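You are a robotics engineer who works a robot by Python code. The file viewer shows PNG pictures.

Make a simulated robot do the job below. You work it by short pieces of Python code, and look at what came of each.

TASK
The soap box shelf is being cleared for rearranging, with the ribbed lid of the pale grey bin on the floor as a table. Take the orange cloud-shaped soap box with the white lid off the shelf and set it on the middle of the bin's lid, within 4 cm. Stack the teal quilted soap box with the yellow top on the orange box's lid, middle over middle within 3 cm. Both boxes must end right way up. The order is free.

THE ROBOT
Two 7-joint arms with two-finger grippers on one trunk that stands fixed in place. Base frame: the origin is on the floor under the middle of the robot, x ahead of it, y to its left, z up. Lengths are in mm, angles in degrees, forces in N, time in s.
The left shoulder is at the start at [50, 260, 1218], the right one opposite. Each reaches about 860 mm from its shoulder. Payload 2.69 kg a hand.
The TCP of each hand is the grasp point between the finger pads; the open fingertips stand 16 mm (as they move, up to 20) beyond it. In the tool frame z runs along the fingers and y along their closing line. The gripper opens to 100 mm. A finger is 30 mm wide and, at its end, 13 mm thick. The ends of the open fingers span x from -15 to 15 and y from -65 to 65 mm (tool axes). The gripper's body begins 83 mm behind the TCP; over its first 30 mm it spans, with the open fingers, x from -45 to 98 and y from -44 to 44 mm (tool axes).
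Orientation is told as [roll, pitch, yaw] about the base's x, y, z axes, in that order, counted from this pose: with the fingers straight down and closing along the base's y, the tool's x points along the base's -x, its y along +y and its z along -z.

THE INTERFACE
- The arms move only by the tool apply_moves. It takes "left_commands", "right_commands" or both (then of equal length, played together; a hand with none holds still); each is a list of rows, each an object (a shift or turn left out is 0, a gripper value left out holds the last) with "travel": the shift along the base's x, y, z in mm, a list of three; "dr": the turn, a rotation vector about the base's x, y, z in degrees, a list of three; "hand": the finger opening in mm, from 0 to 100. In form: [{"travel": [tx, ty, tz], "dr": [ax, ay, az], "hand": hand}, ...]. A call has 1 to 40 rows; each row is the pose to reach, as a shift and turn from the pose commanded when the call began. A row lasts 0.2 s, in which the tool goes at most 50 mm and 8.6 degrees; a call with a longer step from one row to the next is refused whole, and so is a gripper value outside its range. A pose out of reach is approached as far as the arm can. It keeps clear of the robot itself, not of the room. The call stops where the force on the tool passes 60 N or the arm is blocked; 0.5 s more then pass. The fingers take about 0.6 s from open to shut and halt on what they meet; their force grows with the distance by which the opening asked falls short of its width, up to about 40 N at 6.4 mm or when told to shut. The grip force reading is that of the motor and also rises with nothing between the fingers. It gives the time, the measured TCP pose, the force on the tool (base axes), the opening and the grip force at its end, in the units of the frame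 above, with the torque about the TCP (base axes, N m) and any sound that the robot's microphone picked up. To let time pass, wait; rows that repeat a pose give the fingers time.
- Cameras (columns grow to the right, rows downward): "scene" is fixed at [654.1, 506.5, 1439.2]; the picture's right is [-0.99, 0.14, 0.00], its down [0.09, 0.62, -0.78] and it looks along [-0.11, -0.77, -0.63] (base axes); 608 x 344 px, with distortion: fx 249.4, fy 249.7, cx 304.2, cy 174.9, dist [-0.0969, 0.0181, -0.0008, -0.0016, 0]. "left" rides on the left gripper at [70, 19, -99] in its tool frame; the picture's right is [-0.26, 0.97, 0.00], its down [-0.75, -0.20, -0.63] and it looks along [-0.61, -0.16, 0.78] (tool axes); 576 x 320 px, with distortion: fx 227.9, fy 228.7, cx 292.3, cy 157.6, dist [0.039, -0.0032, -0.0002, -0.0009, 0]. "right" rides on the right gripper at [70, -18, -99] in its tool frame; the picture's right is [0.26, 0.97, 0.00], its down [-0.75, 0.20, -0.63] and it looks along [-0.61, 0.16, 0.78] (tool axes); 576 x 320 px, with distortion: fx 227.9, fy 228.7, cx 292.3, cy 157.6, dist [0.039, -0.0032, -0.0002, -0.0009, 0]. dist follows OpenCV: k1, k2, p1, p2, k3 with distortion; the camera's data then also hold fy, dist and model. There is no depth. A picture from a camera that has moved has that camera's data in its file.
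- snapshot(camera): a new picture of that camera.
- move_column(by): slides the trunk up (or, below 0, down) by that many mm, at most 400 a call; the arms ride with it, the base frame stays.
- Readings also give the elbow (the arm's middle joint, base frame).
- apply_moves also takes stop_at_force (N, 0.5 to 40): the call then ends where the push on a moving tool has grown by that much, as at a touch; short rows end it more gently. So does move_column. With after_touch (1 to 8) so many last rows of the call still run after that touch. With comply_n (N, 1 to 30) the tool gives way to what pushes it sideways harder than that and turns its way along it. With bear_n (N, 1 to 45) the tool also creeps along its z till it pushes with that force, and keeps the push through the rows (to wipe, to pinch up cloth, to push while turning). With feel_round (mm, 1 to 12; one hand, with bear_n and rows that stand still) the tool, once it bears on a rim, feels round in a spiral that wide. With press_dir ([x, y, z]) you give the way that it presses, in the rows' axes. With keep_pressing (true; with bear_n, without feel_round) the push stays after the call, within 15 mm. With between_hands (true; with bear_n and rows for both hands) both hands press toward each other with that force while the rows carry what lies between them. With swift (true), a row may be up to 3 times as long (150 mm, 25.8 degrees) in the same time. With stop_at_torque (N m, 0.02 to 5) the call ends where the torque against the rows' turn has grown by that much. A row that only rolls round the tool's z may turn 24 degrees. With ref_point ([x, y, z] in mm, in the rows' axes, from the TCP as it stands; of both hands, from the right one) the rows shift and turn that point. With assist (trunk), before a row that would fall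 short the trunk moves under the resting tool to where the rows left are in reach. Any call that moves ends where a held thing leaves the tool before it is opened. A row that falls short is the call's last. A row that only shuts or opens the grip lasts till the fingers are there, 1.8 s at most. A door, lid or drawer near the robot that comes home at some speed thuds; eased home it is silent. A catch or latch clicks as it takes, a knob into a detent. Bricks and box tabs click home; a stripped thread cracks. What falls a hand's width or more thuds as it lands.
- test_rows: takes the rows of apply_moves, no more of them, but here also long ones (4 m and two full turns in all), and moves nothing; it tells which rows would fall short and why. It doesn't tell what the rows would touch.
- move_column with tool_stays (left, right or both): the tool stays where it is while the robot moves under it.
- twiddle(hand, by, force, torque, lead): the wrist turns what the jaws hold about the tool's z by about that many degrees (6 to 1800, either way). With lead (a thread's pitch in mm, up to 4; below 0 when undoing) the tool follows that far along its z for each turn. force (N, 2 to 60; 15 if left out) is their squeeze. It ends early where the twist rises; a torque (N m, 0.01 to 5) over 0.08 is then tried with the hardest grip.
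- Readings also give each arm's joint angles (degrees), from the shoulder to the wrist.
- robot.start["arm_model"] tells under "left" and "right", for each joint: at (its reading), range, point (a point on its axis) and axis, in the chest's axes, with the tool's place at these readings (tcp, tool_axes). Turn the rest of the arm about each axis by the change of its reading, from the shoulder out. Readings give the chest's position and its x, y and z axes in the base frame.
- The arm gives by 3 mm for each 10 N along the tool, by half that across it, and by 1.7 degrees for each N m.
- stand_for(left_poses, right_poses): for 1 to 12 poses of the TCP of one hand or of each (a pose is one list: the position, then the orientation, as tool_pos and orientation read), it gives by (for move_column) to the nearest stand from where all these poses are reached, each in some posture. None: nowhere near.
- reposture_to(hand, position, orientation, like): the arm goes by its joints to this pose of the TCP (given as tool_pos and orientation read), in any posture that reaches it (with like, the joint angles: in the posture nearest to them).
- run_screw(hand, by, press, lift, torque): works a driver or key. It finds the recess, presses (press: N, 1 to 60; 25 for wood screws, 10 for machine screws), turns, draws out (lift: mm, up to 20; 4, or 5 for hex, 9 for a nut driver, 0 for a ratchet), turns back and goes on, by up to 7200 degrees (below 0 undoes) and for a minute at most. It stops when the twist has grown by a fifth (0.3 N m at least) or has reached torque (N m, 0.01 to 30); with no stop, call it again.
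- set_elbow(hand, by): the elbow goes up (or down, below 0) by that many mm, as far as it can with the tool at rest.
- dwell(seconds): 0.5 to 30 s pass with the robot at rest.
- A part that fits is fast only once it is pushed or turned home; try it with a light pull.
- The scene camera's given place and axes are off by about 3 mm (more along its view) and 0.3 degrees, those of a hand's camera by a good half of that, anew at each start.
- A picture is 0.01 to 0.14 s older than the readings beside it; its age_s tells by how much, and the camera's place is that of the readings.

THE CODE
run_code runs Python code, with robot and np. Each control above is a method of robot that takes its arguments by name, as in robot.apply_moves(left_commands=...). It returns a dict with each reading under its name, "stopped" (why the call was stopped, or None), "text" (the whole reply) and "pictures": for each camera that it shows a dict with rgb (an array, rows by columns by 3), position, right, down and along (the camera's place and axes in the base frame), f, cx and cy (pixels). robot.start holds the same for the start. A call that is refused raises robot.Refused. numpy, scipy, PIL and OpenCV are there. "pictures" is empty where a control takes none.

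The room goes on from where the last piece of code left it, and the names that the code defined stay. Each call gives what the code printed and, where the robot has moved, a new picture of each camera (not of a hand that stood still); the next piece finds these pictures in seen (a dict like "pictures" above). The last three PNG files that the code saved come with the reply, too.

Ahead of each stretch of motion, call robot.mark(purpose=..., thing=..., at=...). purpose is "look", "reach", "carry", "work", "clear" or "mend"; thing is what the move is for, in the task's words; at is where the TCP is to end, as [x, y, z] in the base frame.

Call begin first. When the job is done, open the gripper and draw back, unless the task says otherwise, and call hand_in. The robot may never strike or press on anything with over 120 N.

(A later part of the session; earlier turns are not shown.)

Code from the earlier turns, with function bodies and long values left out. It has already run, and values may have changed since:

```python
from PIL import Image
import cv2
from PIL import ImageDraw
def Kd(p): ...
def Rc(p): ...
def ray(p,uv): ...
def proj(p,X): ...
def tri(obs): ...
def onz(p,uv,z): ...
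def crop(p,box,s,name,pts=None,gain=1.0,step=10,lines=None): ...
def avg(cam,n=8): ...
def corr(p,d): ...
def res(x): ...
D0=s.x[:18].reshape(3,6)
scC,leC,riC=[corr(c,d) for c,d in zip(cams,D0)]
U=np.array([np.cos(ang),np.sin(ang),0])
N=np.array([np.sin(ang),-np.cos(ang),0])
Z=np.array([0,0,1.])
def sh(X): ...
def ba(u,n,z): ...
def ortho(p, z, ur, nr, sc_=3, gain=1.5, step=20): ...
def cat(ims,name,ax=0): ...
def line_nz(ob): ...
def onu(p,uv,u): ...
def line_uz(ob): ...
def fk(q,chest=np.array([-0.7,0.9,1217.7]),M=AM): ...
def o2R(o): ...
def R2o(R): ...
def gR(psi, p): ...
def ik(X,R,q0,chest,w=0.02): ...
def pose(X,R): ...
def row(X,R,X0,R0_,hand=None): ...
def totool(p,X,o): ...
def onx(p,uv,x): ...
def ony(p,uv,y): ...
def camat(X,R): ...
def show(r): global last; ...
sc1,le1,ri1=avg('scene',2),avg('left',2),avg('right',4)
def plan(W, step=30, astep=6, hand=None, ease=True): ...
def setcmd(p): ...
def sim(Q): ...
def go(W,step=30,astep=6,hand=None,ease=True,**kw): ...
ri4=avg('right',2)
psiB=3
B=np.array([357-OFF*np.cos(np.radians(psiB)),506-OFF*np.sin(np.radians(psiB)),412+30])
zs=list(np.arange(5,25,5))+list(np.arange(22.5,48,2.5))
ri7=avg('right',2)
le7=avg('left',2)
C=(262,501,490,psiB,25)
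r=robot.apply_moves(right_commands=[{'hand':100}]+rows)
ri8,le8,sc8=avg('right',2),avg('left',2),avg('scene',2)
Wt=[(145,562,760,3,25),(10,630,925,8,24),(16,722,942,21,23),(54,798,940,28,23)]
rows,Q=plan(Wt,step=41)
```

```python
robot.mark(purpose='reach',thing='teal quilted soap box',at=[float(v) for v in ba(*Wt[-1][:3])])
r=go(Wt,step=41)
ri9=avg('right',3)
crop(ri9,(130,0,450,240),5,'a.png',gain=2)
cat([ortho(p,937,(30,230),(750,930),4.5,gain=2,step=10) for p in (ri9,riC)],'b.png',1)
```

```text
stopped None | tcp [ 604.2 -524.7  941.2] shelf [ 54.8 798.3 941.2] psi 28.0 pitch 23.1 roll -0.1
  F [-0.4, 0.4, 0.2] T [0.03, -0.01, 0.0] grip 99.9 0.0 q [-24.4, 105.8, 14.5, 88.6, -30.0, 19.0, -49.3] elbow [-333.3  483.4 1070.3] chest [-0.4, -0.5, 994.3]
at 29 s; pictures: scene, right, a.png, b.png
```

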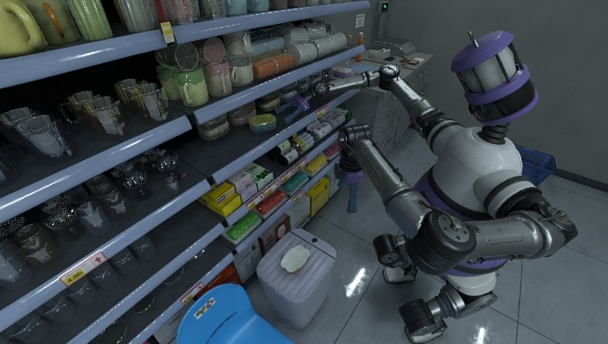

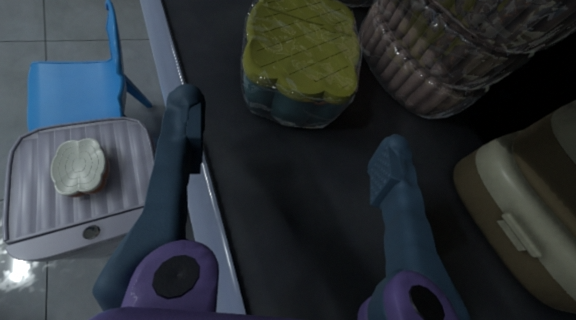

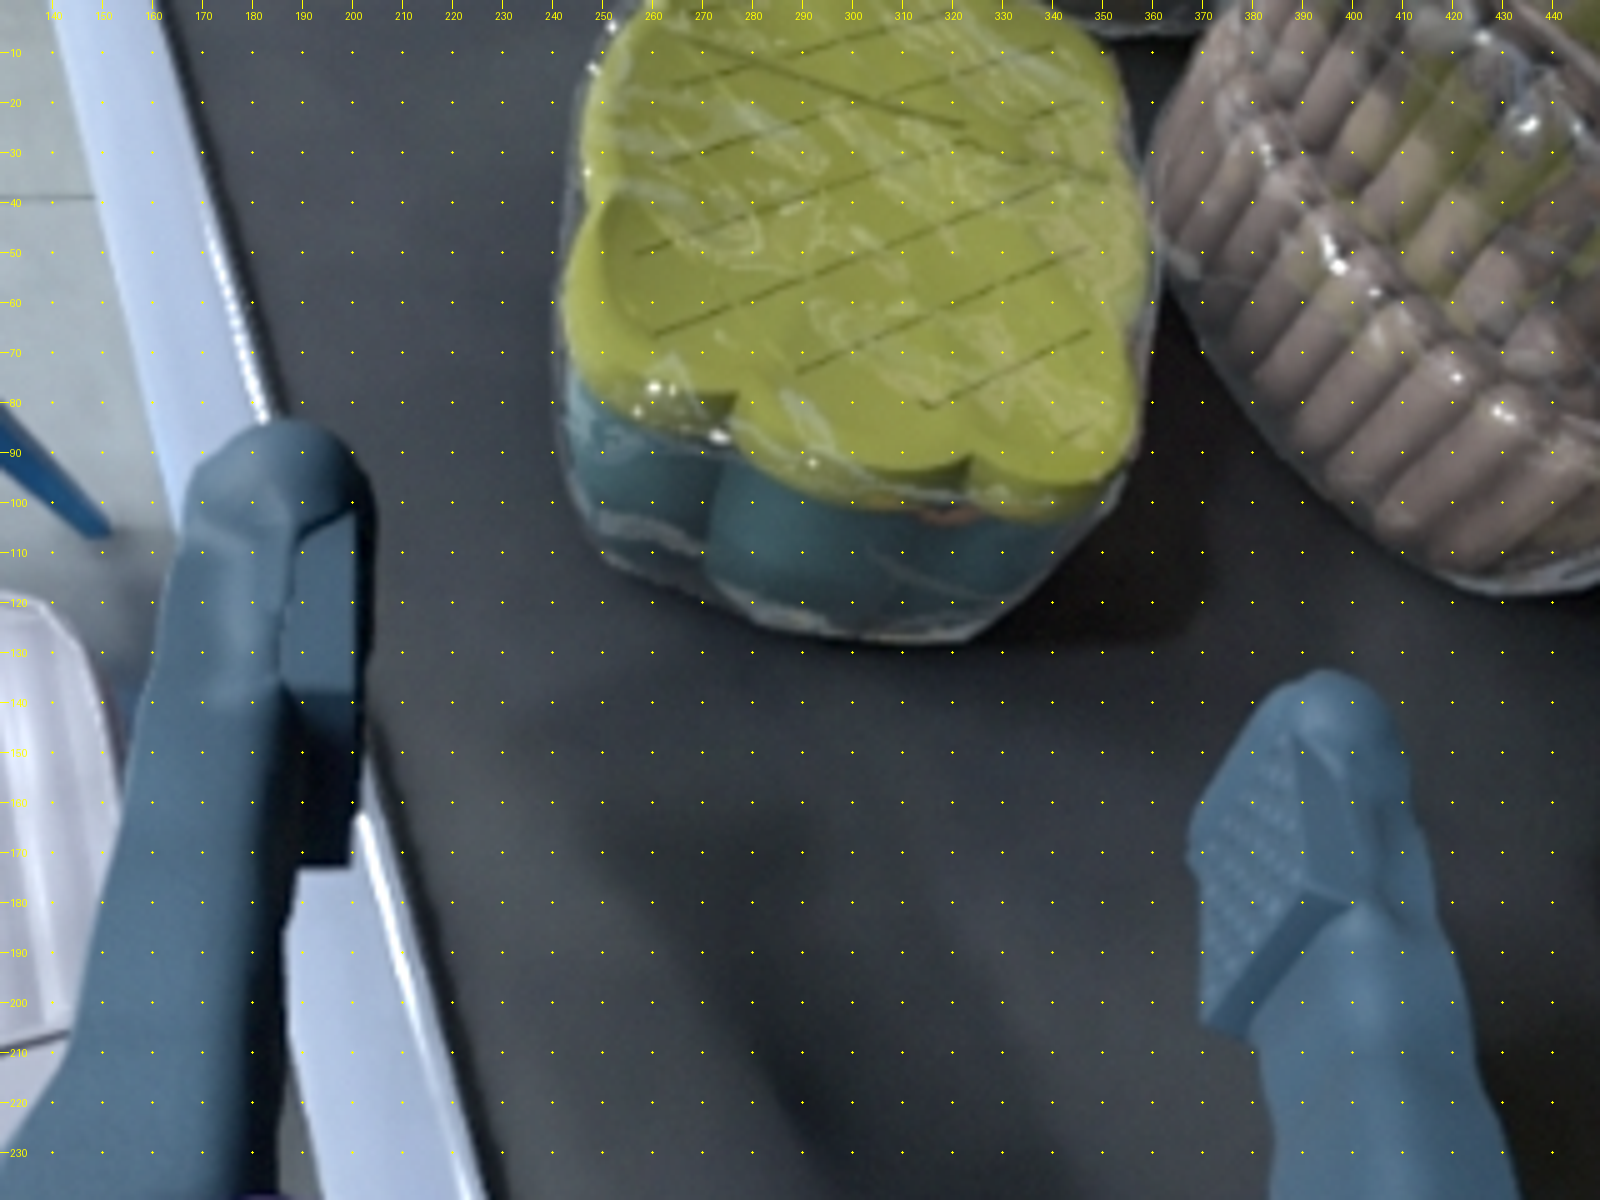

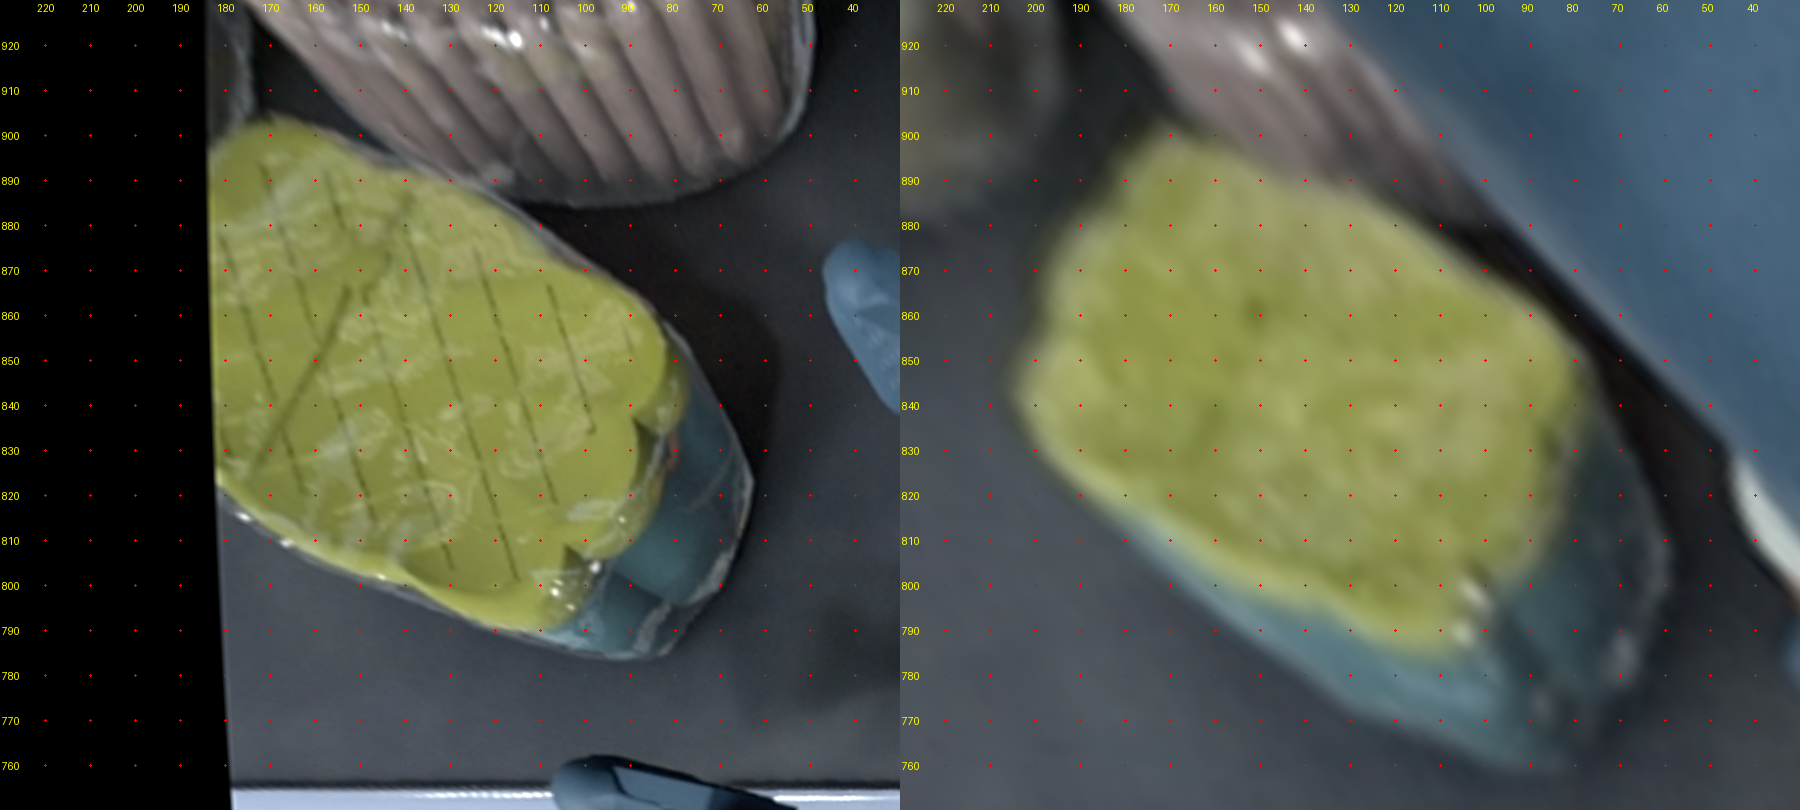

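```python
for a,b in [((279,10.5),(277,78)),((301.5,16.5),(323.5,90.3))]:
    X,e=tri([(ri1,a),(ri9,b)]);print(sh(X),e)
def ortho2(p,z,c,psi,half=(90,75),s=5,gain=2):
    h=np.cos(np.radians(psi))*U+np.sin(np.radians(psi))*N;l=np.cross(h,Z)
    a=np.arange(half[0],-half[0],-1/s);b=np.arange(-half[1],half[1],1/s);bb,aa=np.meshgrid(b,a)
    X=ba(c[0],c[1],z)+aa[...,None]*h+bb[...,None]*l
    uv=proj(p,X.reshape(-1,3)).reshape(*aa.shape,2).astype(np.float32)
    im=cv2.remap(p['rgb'].astype(np.float32),uv[...,0],uv[...,1],cv2.INTER_CUBIC)/255
    im=Image.fromarray((np.clip(im*gain,0,1)**.8*255).astype(np.uint8));d=ImageDraw.Draw(im)
    for i in range(-(half[1]//10)*10,half[1],10):
        x=(i+half[1])*s;d.text((x-6,2),str(i),fill='yellow')
        for j in range(-(half[0]//10)*10,half[0],10):
            y=(half[0]-j)*s;d.ellipse([x-1,y-1,x+1,y+1],fill='red');d.text((2,y-5),str(j),fill='yellow')
    return im
cat([ortho2(ri9,939,(140,846),30),ortho2(riC,939,(140,846),30)],'a.png',1)
print('pink',sh(onz(ri9,(400,110),892)),sh(onz(ri9,(380,90),892)))
W=[(118,833,922,30,25),(112,820,945,30,25),(60,690,946,18,25),(60,620,925,10,25),(160,560,770,5,25),(300,512,590,3,25),(332,505,490,3,25)]
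rows,Q=plan(W,step=42);sim(Q);print(robot.test_rows(right_commands=rows)['text'])
```

```text
[105.9 809.4 935.8] [[0.2, 0.1], [-0.5, -0.3]]
[ 90.9 838.  935.5] [[0.1, -0.0], [-0.2, -0.0]]
pink [ 86.9 944.1 892. ] [114.4 935.8 892. ]
[ 80.5 815.2 929.9  28.8  23.8] [-38.6 110.4  25.   83.9 -24.   16.7 -52.5] 0.2 w [ -83.9  724.8 1012.6] e [-302.4  499.7 1079. ]
[103.2 827.3 923.9  29.5  24.5] [-46.3 114.5  30.2  79.8 -20.7  15.7 -53.3] 0.1 w [ -59.2  735.4 1008.9] e [-276.2  511.3 1082.8]
[116.6 832.6 922.1  30.   25. ] [-49.2 117.1  31.9  77.7 -19.4  15.2 -52.8] 0.0 w [ -44.4  739.8 1008.5] e [-261.1  516.5 1085.8]
[114.9 826.4 937.8  30.   25. ] [-44.2 117.7  27.8  79.4 -20.4  15.3 -50.2] 0.1 w [ -46.   733.6 1024.4] e [-264.8  511.  1098. ]
[105.2 806.2 945.3  29.6  25. ] [-35.9 116.6  20.6  85.2 -22.3  14.  -47.8] 0.1 w [ -56.5  714.7 1031.9] e [-281.8  499.8 1108.2]
[ 90.  778.  945.7  27.4  25. ] [-26.  113.6  12.7  91.8 -25.1  14.3 -47.3] 0.1 w [ -75.   692.8 1032.3] e [-308.   485.9 1108. ]
[ 73.2 743.3 945.9  23.8  25. ] [-12.4 110.2   1.6  98.6 -27.6  16.3 -48.2] 0.1 w [ -96.7  668.5 1032.6] e [-337.6  468.6 1102.1]
[ 61.5 705.8 946.   19.7  25. ] [  2.7 108.8 -11.5 105.  -27.4  18.5 -51. ] 0.2 w [-113.3  643.4 1032.7] e [-361.3  450.8 1097.8]
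[ 60.  667.4 943.3  15.5  25. ] [ 13.1 109.  -21.  110.9 -25.8  19.4 -54.4] 0.1 w [-118.9  617.9 1030.1] e [-375.5  437.5 1096.6]
[ 60.  628.1 930.   10.8  25. ] [ 21.7 108.7 -30.2 116.6 -23.6  19.8 -59.7] 0.1 w [-122.3  593.2 1016.8] e [-387.   427.9 1090.3]
[ 63.6 607.4 911.3   8.8  25. ] [ 24.3 107.6 -34.8 119.7 -23.4  18.1 -62.8] 0.1 w [-120.   578.9  998. ] e [-390.   428.  1082.3]
[ 79.6 592.4 882.3   7.5  25. ] [ 18.9 104.1 -32.6 121.4 -26.9  14.1 -63. ] 0.1 w [-104.7  568.3  968.9] e [-382.9  441.9 1066.2]
[104.  580.7 846.5   6.4  25. ] [ -1.6  99.8 -16.3 121.4 -33.2   9.  -60.8] 0.5 w [-81.1 559.8 933. ] e [-366.   463.8 1044.5]
[131.8 570.7 808.7   5.7  25. ] [ 12.4  82.  -26.5 119.5 -84.3  17.9 -21.3] 1.4 w [-54.  553.6 894.9] e [-359.4  469.5  944.6]
[157.5 561.1 773.5   5.1  25. ] [ 14.9  72.1 -30.  117.2 -98.9  21.2 -14.3] 0.3 w [-27.7 545.  860.1] e [-337.9  470.6  891.8]
[181.1 551.1 742.7   4.5  25. ] [  16.    64.5  -32.6  114.3 -106.9   22.9  -12.6] 0.1 w [ -4.2 536.6 829.3] e [-316.3  467.1  853.1]
[206.5 541.4 713.5   4.1  25. ] [  17.2   57.4  -35.2  110.6 -112.7   24.   -12.6] 0.1 w [ 21.1 528.3 800.2] e [-291.8  461.3  820. ]
[231.9 532.5 685.5   3.7  25. ] [  18.6   51.   -37.8  106.1 -116.5   24.   -13.8] 0.0 w [ 46.5 520.7 772.1] e [-266.4  454.2  793.5]
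[255.6 524.7 658.1   3.3  25. ] [  19.9   45.5  -40.4  101.  -118.6   23.1  -15.8] 0.0 w [ 70.1 513.9 744.8] e [-242.1  447.   773.5]
[276.2 518.5 631.2   3.1  25. ] [  21.3   41.   -43.1   95.5 -118.9   21.1  -18.7] 0.0 w [ 90.7 508.4 717.9] e [-220.   440.7  759.4]
[292.7 513.9 604.7   3.   25. ] [  22.8   37.5  -46.1   89.8 -117.1   18.3  -22.4] 0.1 w [107.2 504.  691.4] e [-200.6  436.2  750.3]
[304.9 510.8 578.6   3.   25. ] [  24.7   34.9  -49.9   84.  -112.6   14.6  -27.6] 0.2 w [119.4 500.9 665.3] e [-183.7  434.5  745.9]
[314.6 508.4 553.2   3.   25. ] [  26.7   32.6  -54.    78.  -103.7   10.9  -36.4] 0.4 w [129.1 498.4 640.2] e [-167.4  433.6  743.5]
[322.1 506.7 529.4   3.   25. ] [ 24.8  27.9 -50.2  72.1 -91.6  12.1 -53.6] 0.7 w [136.8 496.5 616.7] e [-152.6  415.4  728.4]
[327.8 505.6 508.1   3.   25. ] [ 22.5  22.6 -44.   66.1 -84.1  15.3 -68.2] 0.4 w [142.4 495.7 595.2] e [-137.4  392.9  713.4]
[332. 505. 490.   3.  25.] [ 21.4  18.2 -39.   60.6 -79.5  18.2 -78.8] 0.2 w [146.5 495.2 576.9] e [-122.3  375.7  704.5]
every row is in reach
at 29 s; pictures: scene, a.png
```

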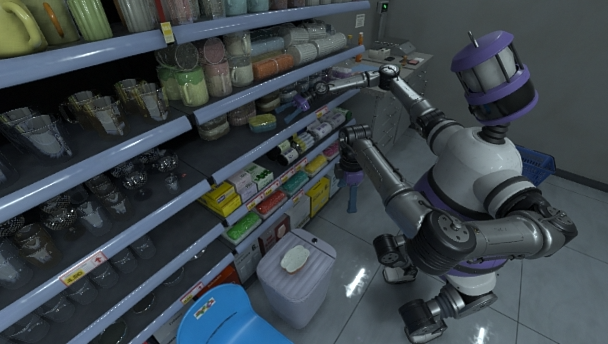

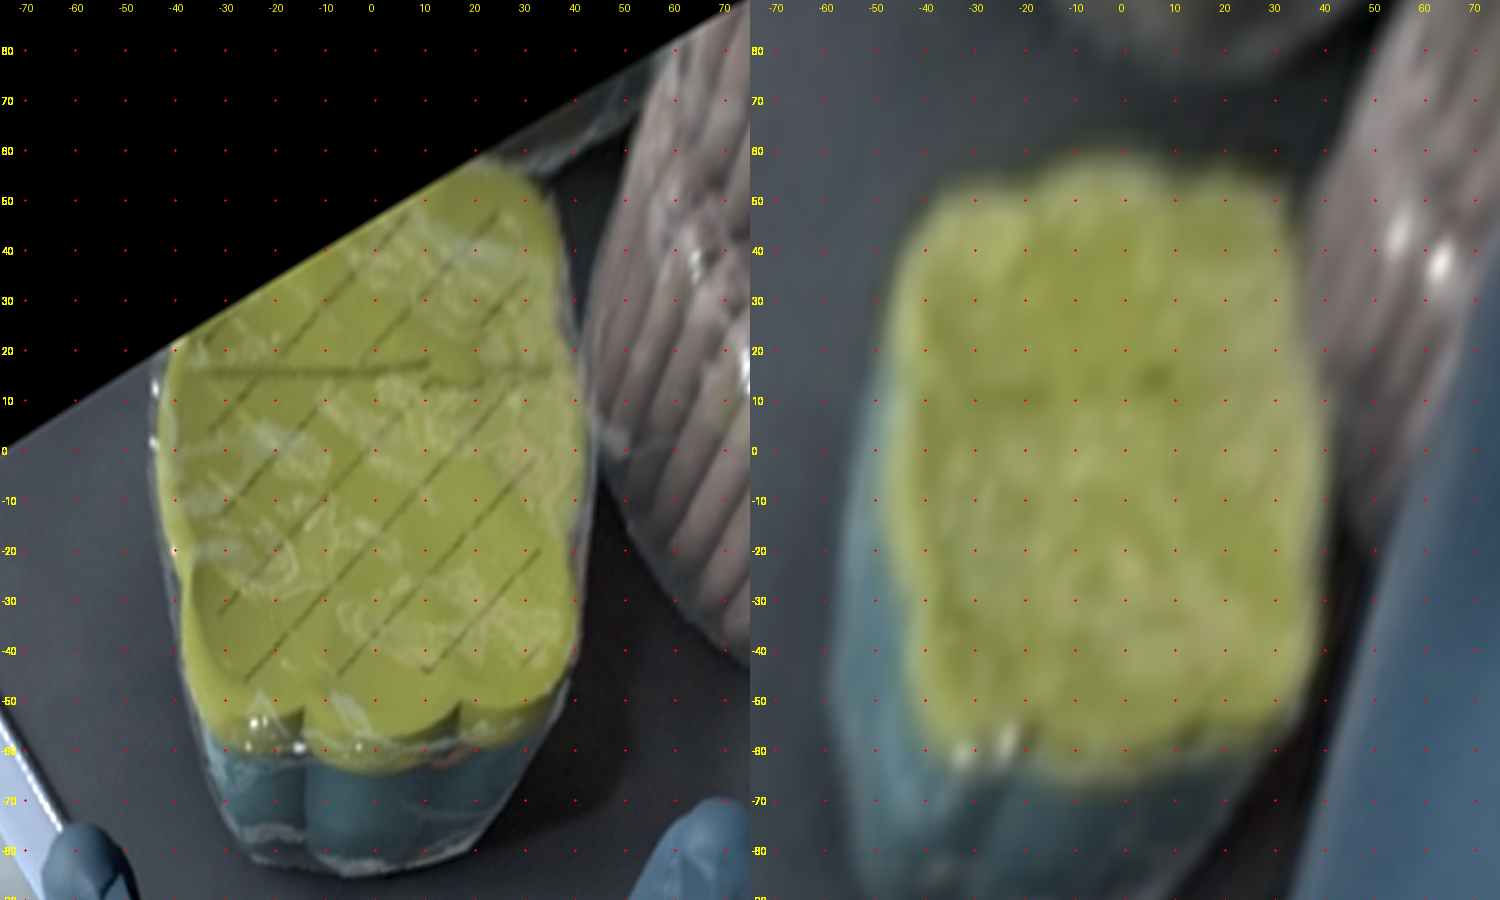

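```python
G=(124,837.5,923,28,25)
robot.mark(purpose='reach',thing='teal quilted soap box',at=[float(v) for v in ba(*G[:3])])
r=go([G],step=16)
ri10=avg('right',2)
crop(ri10,(130,0,450,240),5,'a.png',gain=2)
ortho2(ri10,936,(143.8,848),28).save('b.png')
```

```text
stopped None | tcp [ 683.  -503.1  923.3] shelf [125.7 838.9 923.3] psi 27.6 pitch 25.1 roll 0.0
  F [-0.8, -0.3, 0.9] T [-0.04, 0.03, -0.03] grip 99.9 0.1 q [-53.1, 117.9, 36.3, 73.8, -17.0, 18.9, -56.6] elbow [-250.1  518.6 1080.1] chest [-0.1, -0.5, 994.3]
at 31 s; pictures: scene, right, a.png, b.png
```

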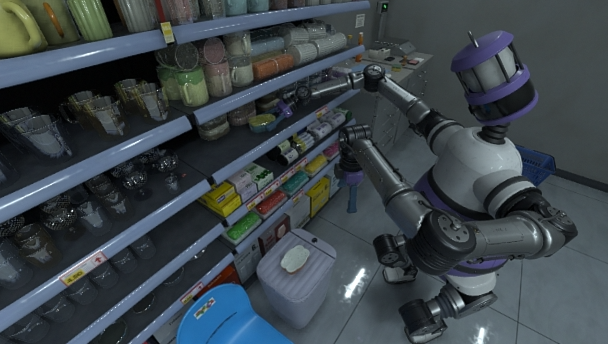

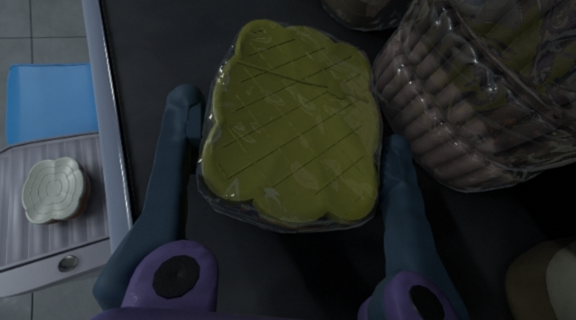

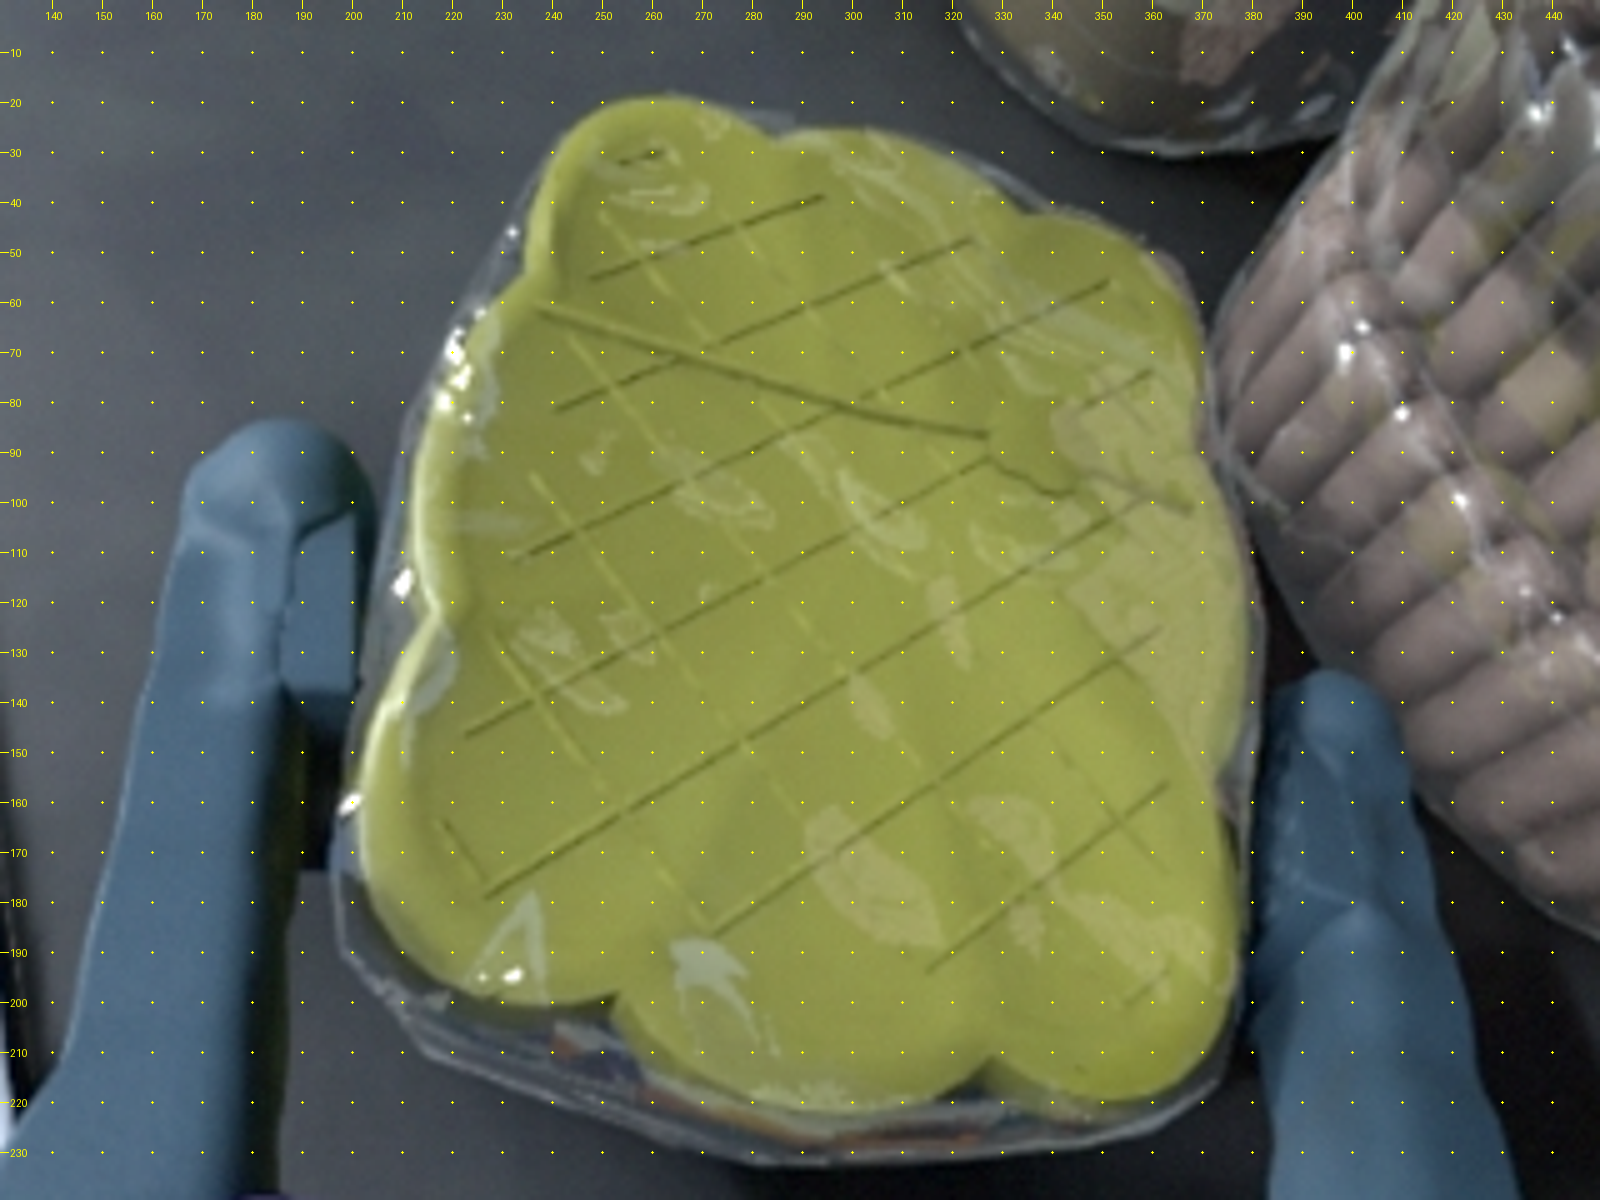

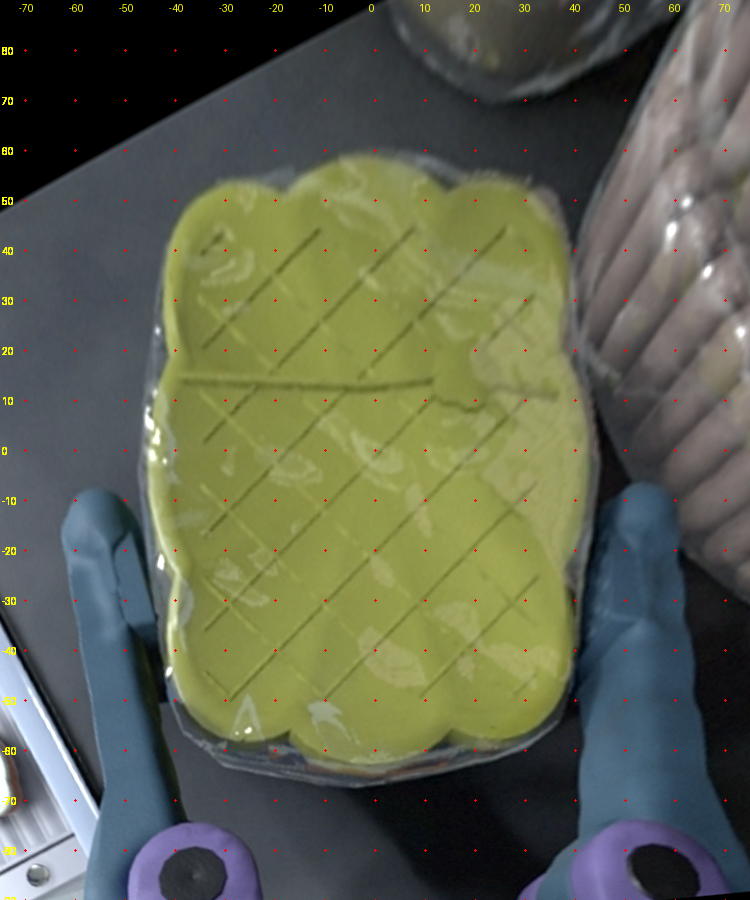

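```python
r=robot.apply_moves(right_commands=[{'hand':70}]);show(r)
ri11=avg('right',2);g11=sh(np.array(r['right_tool_pos']))
if r['right_grip_force']>30 and r['right_grip_width']>80:
    robot.mark(purpose='carry',thing='teal quilted soap box',at=[float(v) for v in ba(335,505,491)])
    r=go([(123,835,937,28,25),(118,820,945,27,25)],step=10)
ri12=avg('right',2);sc12=avg('scene',2)
print(cv2.phaseCorrelate(ri11['rgb'][50:200,230:358].mean(2),ri12['rgb'][50:200,230:358].mean(2)))
cat([Image.fromarray(np.clip(p['rgb']*2,0,255).astype(np.uint8)).crop((130,0,450,260)).resize((960,780),Image.BICUBIC) for p in (ri11,ri12)],'a.png',1)
ortho2(ri11,936,g11[:2],28,half=(100,75)).save('b.png')
crop(sc12,(220,50,380,150),9,'c.png',gain=1.6)
```

```text
stopped None | tcp [ 682.9 -503.   923.6] shelf [125.7 838.8 923.6] psi 27.6 pitch 25.0 roll 0.1
  F [-0.5, -0.2, 0.4] T [-0.04, 0.01, 0.0] grip 90.7 40.2 q [-53.0, 117.9, 36.3, 73.8, -17.1, 18.9, -56.6] elbow [-252.1  521.6 1083.1] chest [-0.2, -0.5, 994.3]
stopped None | tcp [ 666.9 -495.3  945.8] shelf [119.9 822.  945.8] psi 27.6 pitch 25.1 roll 0.2
  F [-0.3, 0.0, 0.1] T [0.01, -0.02, 0.03] grip 91.4 0.0 q [-44.4, 117.4, 29.7, 78.6, -20.0, 18.6, -52.1] elbow [-264.4  510.1 1096.1] chest [-0.2, -0.5, 994.3]
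((-1.06946740103092, 34.473220767971874), 0.06994800623014477)
at 33 s; pictures: scene, right, a.png, b.png, c.png
```

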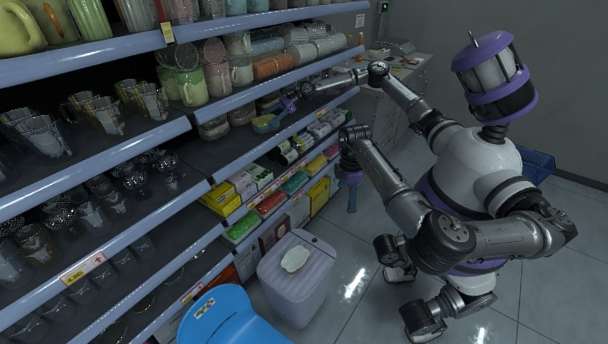

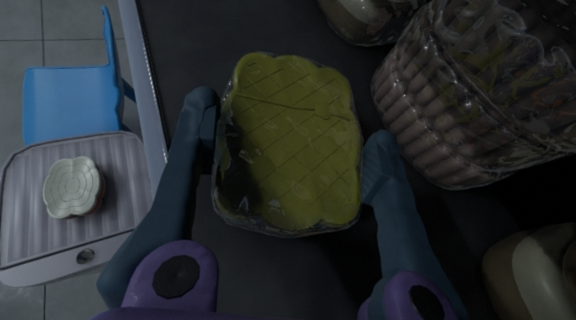

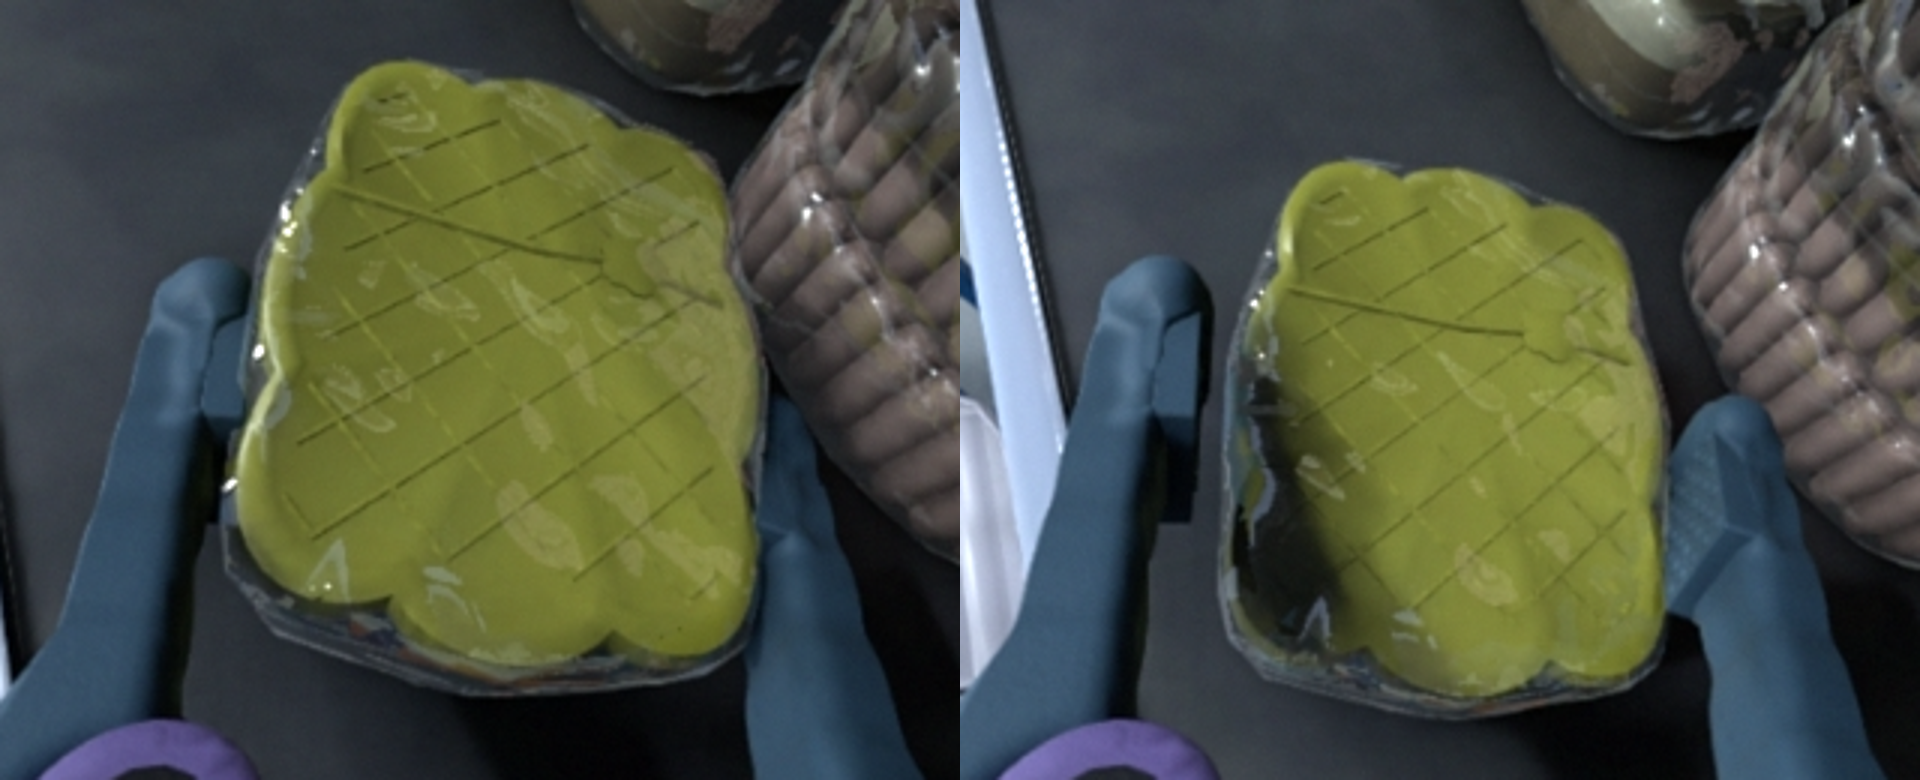

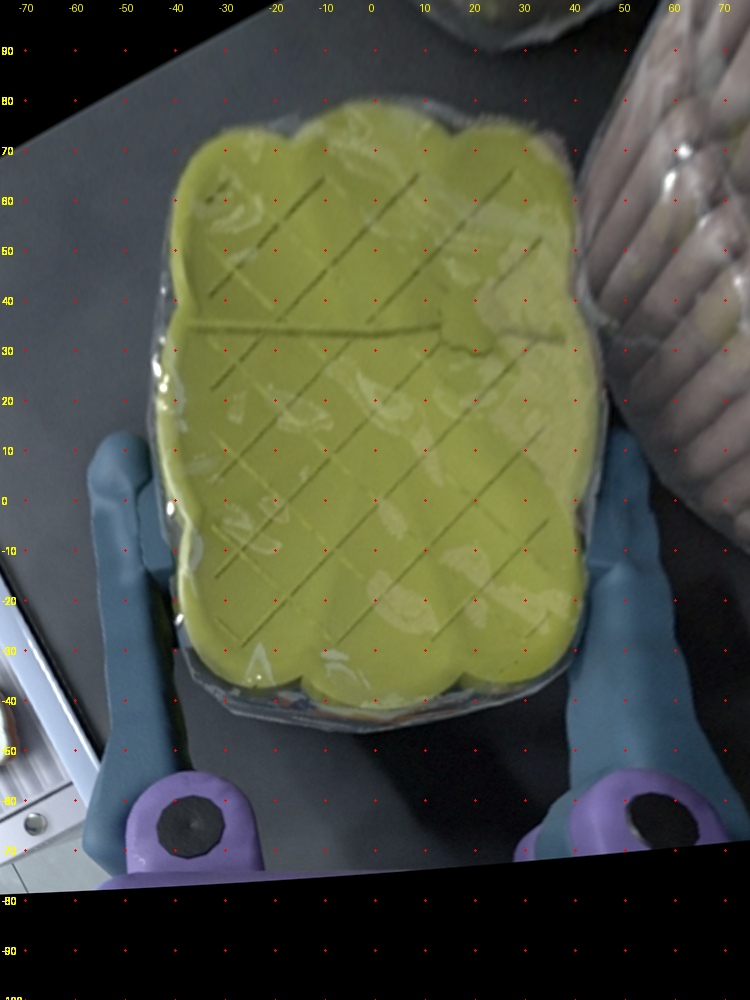

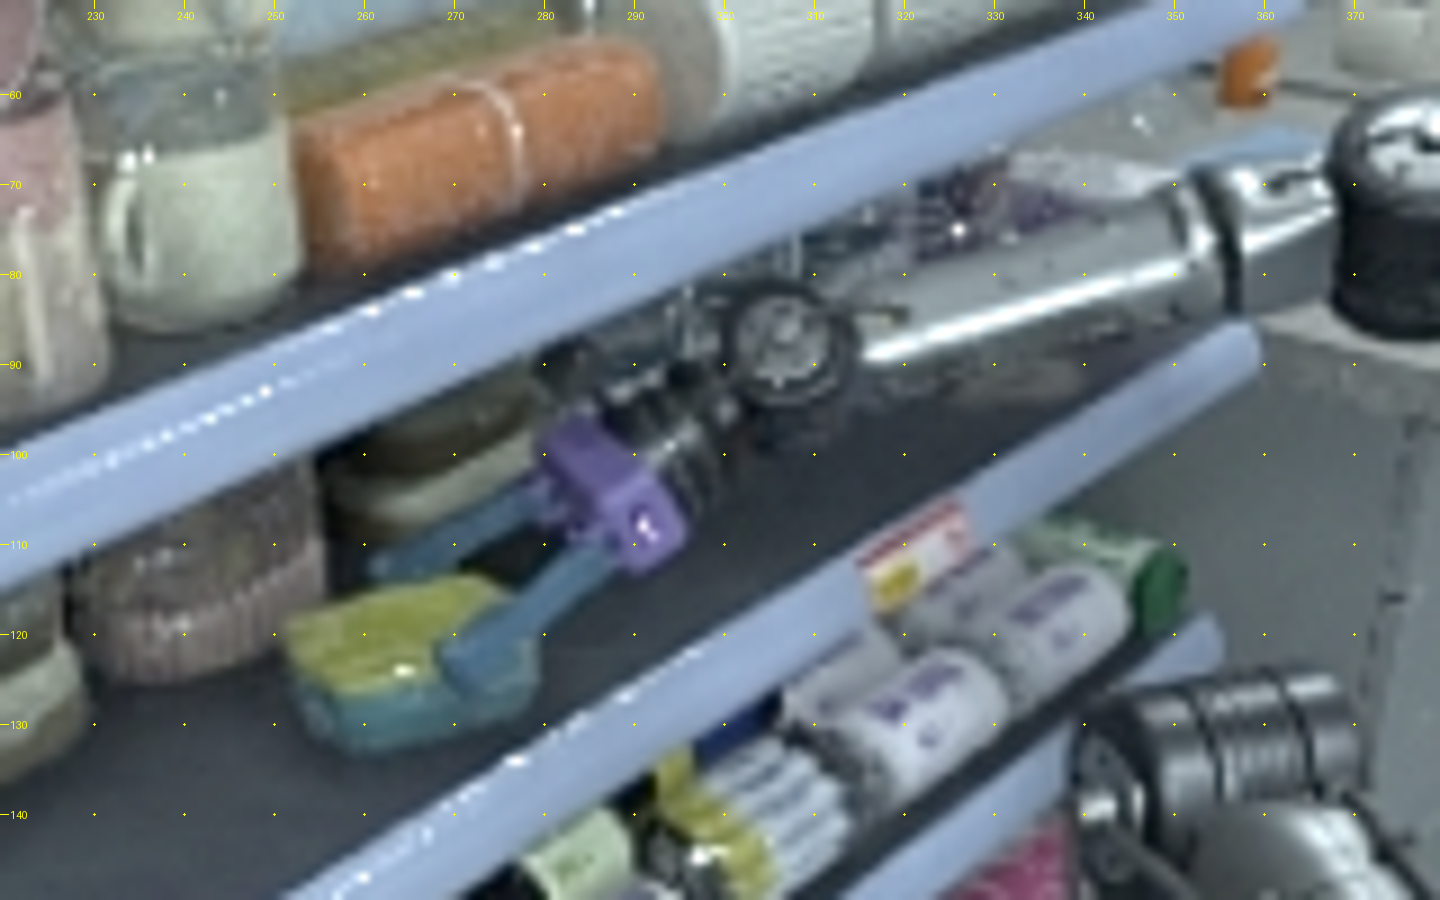

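```python
print(last['text'])
s_=robot.snapshot(camera='right');print(s_['text'])
ri13=avg('right',2)
ortho2(ri13,936,(135,832),25).save('b.png')
print([sh(onz(ri13,uv,936)) for uv in [(265.5,215.5),(327,220),(278.5,60),(321.5,69)]])
```

```text
clock: 33.2
left_tool_pos: [444.0, -29.5, 896.3]
left_orientation: [0.0, 0.1, 0.0]
left_ft_force: [-0.2, 0.5, 0.2]
left_ft_torque: [-0.01, 0.01, -0.02]
left_grip_width: 99.7
left_grip_force: 0.1
left_joint angles: [101.5, 7.2, -85.4, 86.7, 101.1, -96.6, 80.6]
left_elbow: [373.8, 285.3, 1059.2]
right_tool_pos: [666.9, -495.3, 945.8]
right_orientation: [0.5, 64.9, -161.9]
right_ft_force: [-0.3, 0.0, 0.1]
right_ft_torque: [0.01, -0.02, 0.03]
right_grip_width: 91.4
right_grip_force: 0.0
right_joint angles: [-44.4, 117.4, 29.7, 78.6, -20.0, 18.6, -52.1]
right_elbow: [174.7, -547.3, 1096.1]
right joints allow a turn about the tool's z of: [280.0, -140.0]
trunk travel left (down, up): [-51.0, 271.0]
chest position: [-0.2, -0.5, 994.3]
chest axes: [[1.0, 0.0, 0.0], [0.0, 1.0, -0.0001], [0.0, 0.0001, 1.0]]
taken
[array([ 91.2, 797.6, 936. ]), array([ 78.9, 827.6, 936. ]), array([189.7, 839.1, 936. ]), array([178. , 868.5, 936. ])]
at 33 s; pictures: b.png
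```

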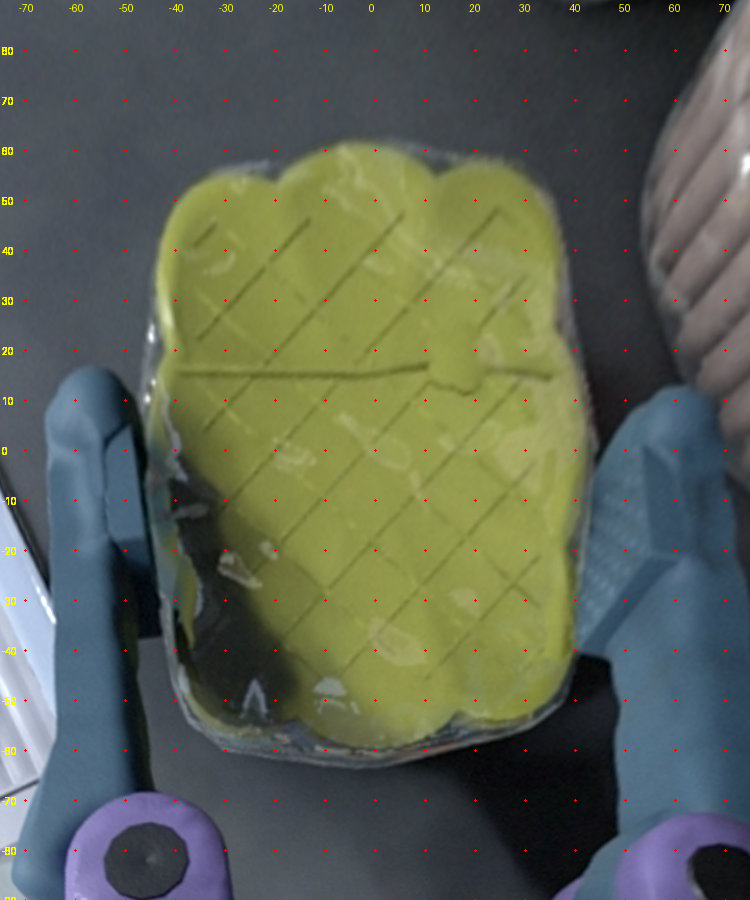

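```python
G=(115.5,825,922,22.8,25)
robot.mark(purpose='mend',thing='teal quilted soap box',at=[float(v) for v in ba(*G[:3])])
r=go([(115.5,824.6,943,23.2,25),G],step=8,astep=2,hand=100)
ri14=avg('right',2)
ortho2(ri14,936,sh(np.array(r['right_tool_pos']))[:2],22.8,half=(100,75)).save('b.png')
```

```text
stopped None | tcp [ 665.1 -499.9  922.5] shelf [115.4 824.  922.5] psi 23.0 pitch 25.0 roll 0.1
  F [-0.3, 0.5, 0.0] T [0.05, 0.03, 0.03] grip 100.1 0.0 q [-53.2, 114.8, 38.5, 74.4, -16.4, 24.2, -61.6] elbow [-266.5  517.8 1068.3] chest [-0.2, -0.5, 994.3]
at 35 s; pictures: scene, right, b.png
```

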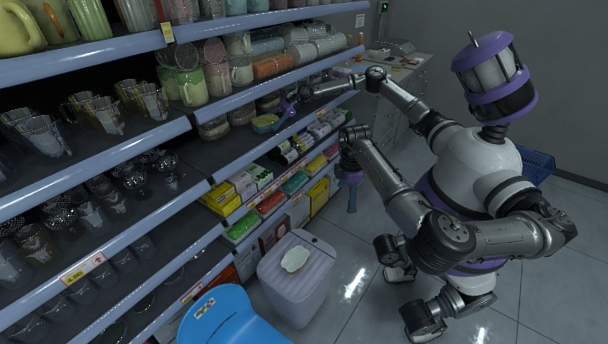

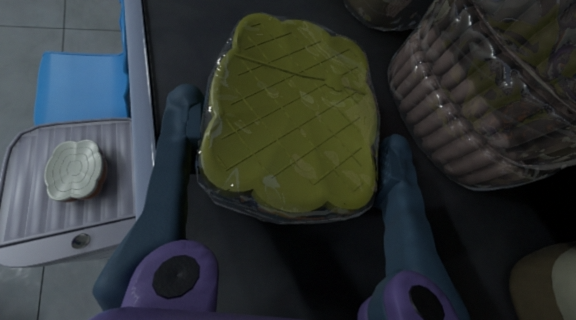

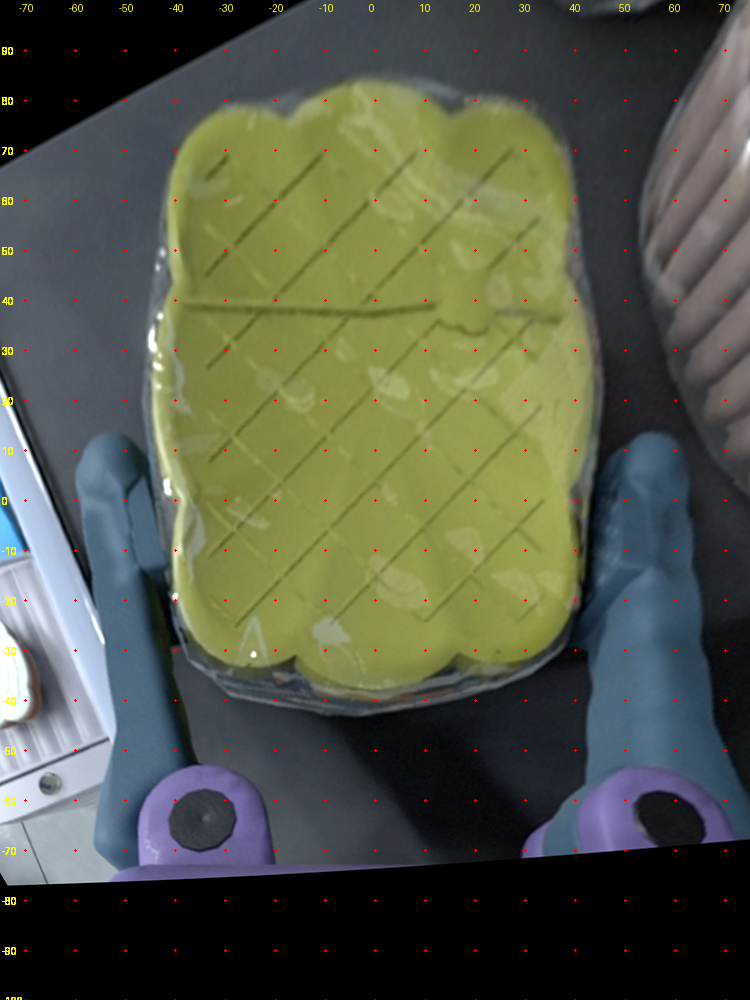

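```python
r=robot.apply_moves(right_commands=[{'hand':65}]);show(r)
ri15=avg('right',2);g15=sh(np.array(r['right_tool_pos']))
if r['right_grip_force']>30 and r['right_grip_width']>80:
    robot.mark(purpose='carry',thing='teal quilted soap box',at=[float(v) for v in ba(333,505,491)])
    r=go([(115,823,936,22.8,25),(111,810,945,22.8,25)],step=10,hand=65)
ri16=avg('right',2);sc16=avg('scene',2)
print(cv2.phaseCorrelate(ri15['rgb'][50:200,230:358].mean(2),ri16['rgb'][50:200,230:358].mean(2)))
cat([Image.fromarray(np.clip(p['rgb']*2,0,255).astype(np.uint8)).crop((130,0,450,260)).resize((960,780),Image.BICUBIC) for p in (ri15,ri16)],'a.png',1)
ortho2(ri15,936,g15[:2],23,half=(100,75)).save('b.png')
```

```text
stopped None | tcp [ 665.2 -500.   922.6] shelf [115.4 824.1 922.6] psi 23.0 pitch 25.0 roll 0.1
  F [1.5, 0.0, 0.1] T [0.02, -0.02, 0.01] grip 88.7 39.9 q [-53.2, 114.8, 38.5, 74.4, -16.5, 24.1, -61.6] elbow [-266.5  517.8 1068.3] chest [-0.2, -0.5, 994.3]
stopped None | tcp [ 653.  -493.1  946.4] shelf [111.7 810.6 946.4] psi 23.0 pitch 25.0 roll 0.1
  F [0.0, -0.2, -0.7] T [0.0, 0.02, 0.03] grip 88.7 40.4 q [-44.4, 114.2, 32.2, 79.0, -20.5, 23.6, -55.8] elbow [-279.4  509.  1087.4] chest [-0.2, -0.5, 994.3]
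((0.10399399973874068, -0.018897267728817724), 0.6865999122094525)
at 37 s; pictures: scene, right, a.png, b.png
```

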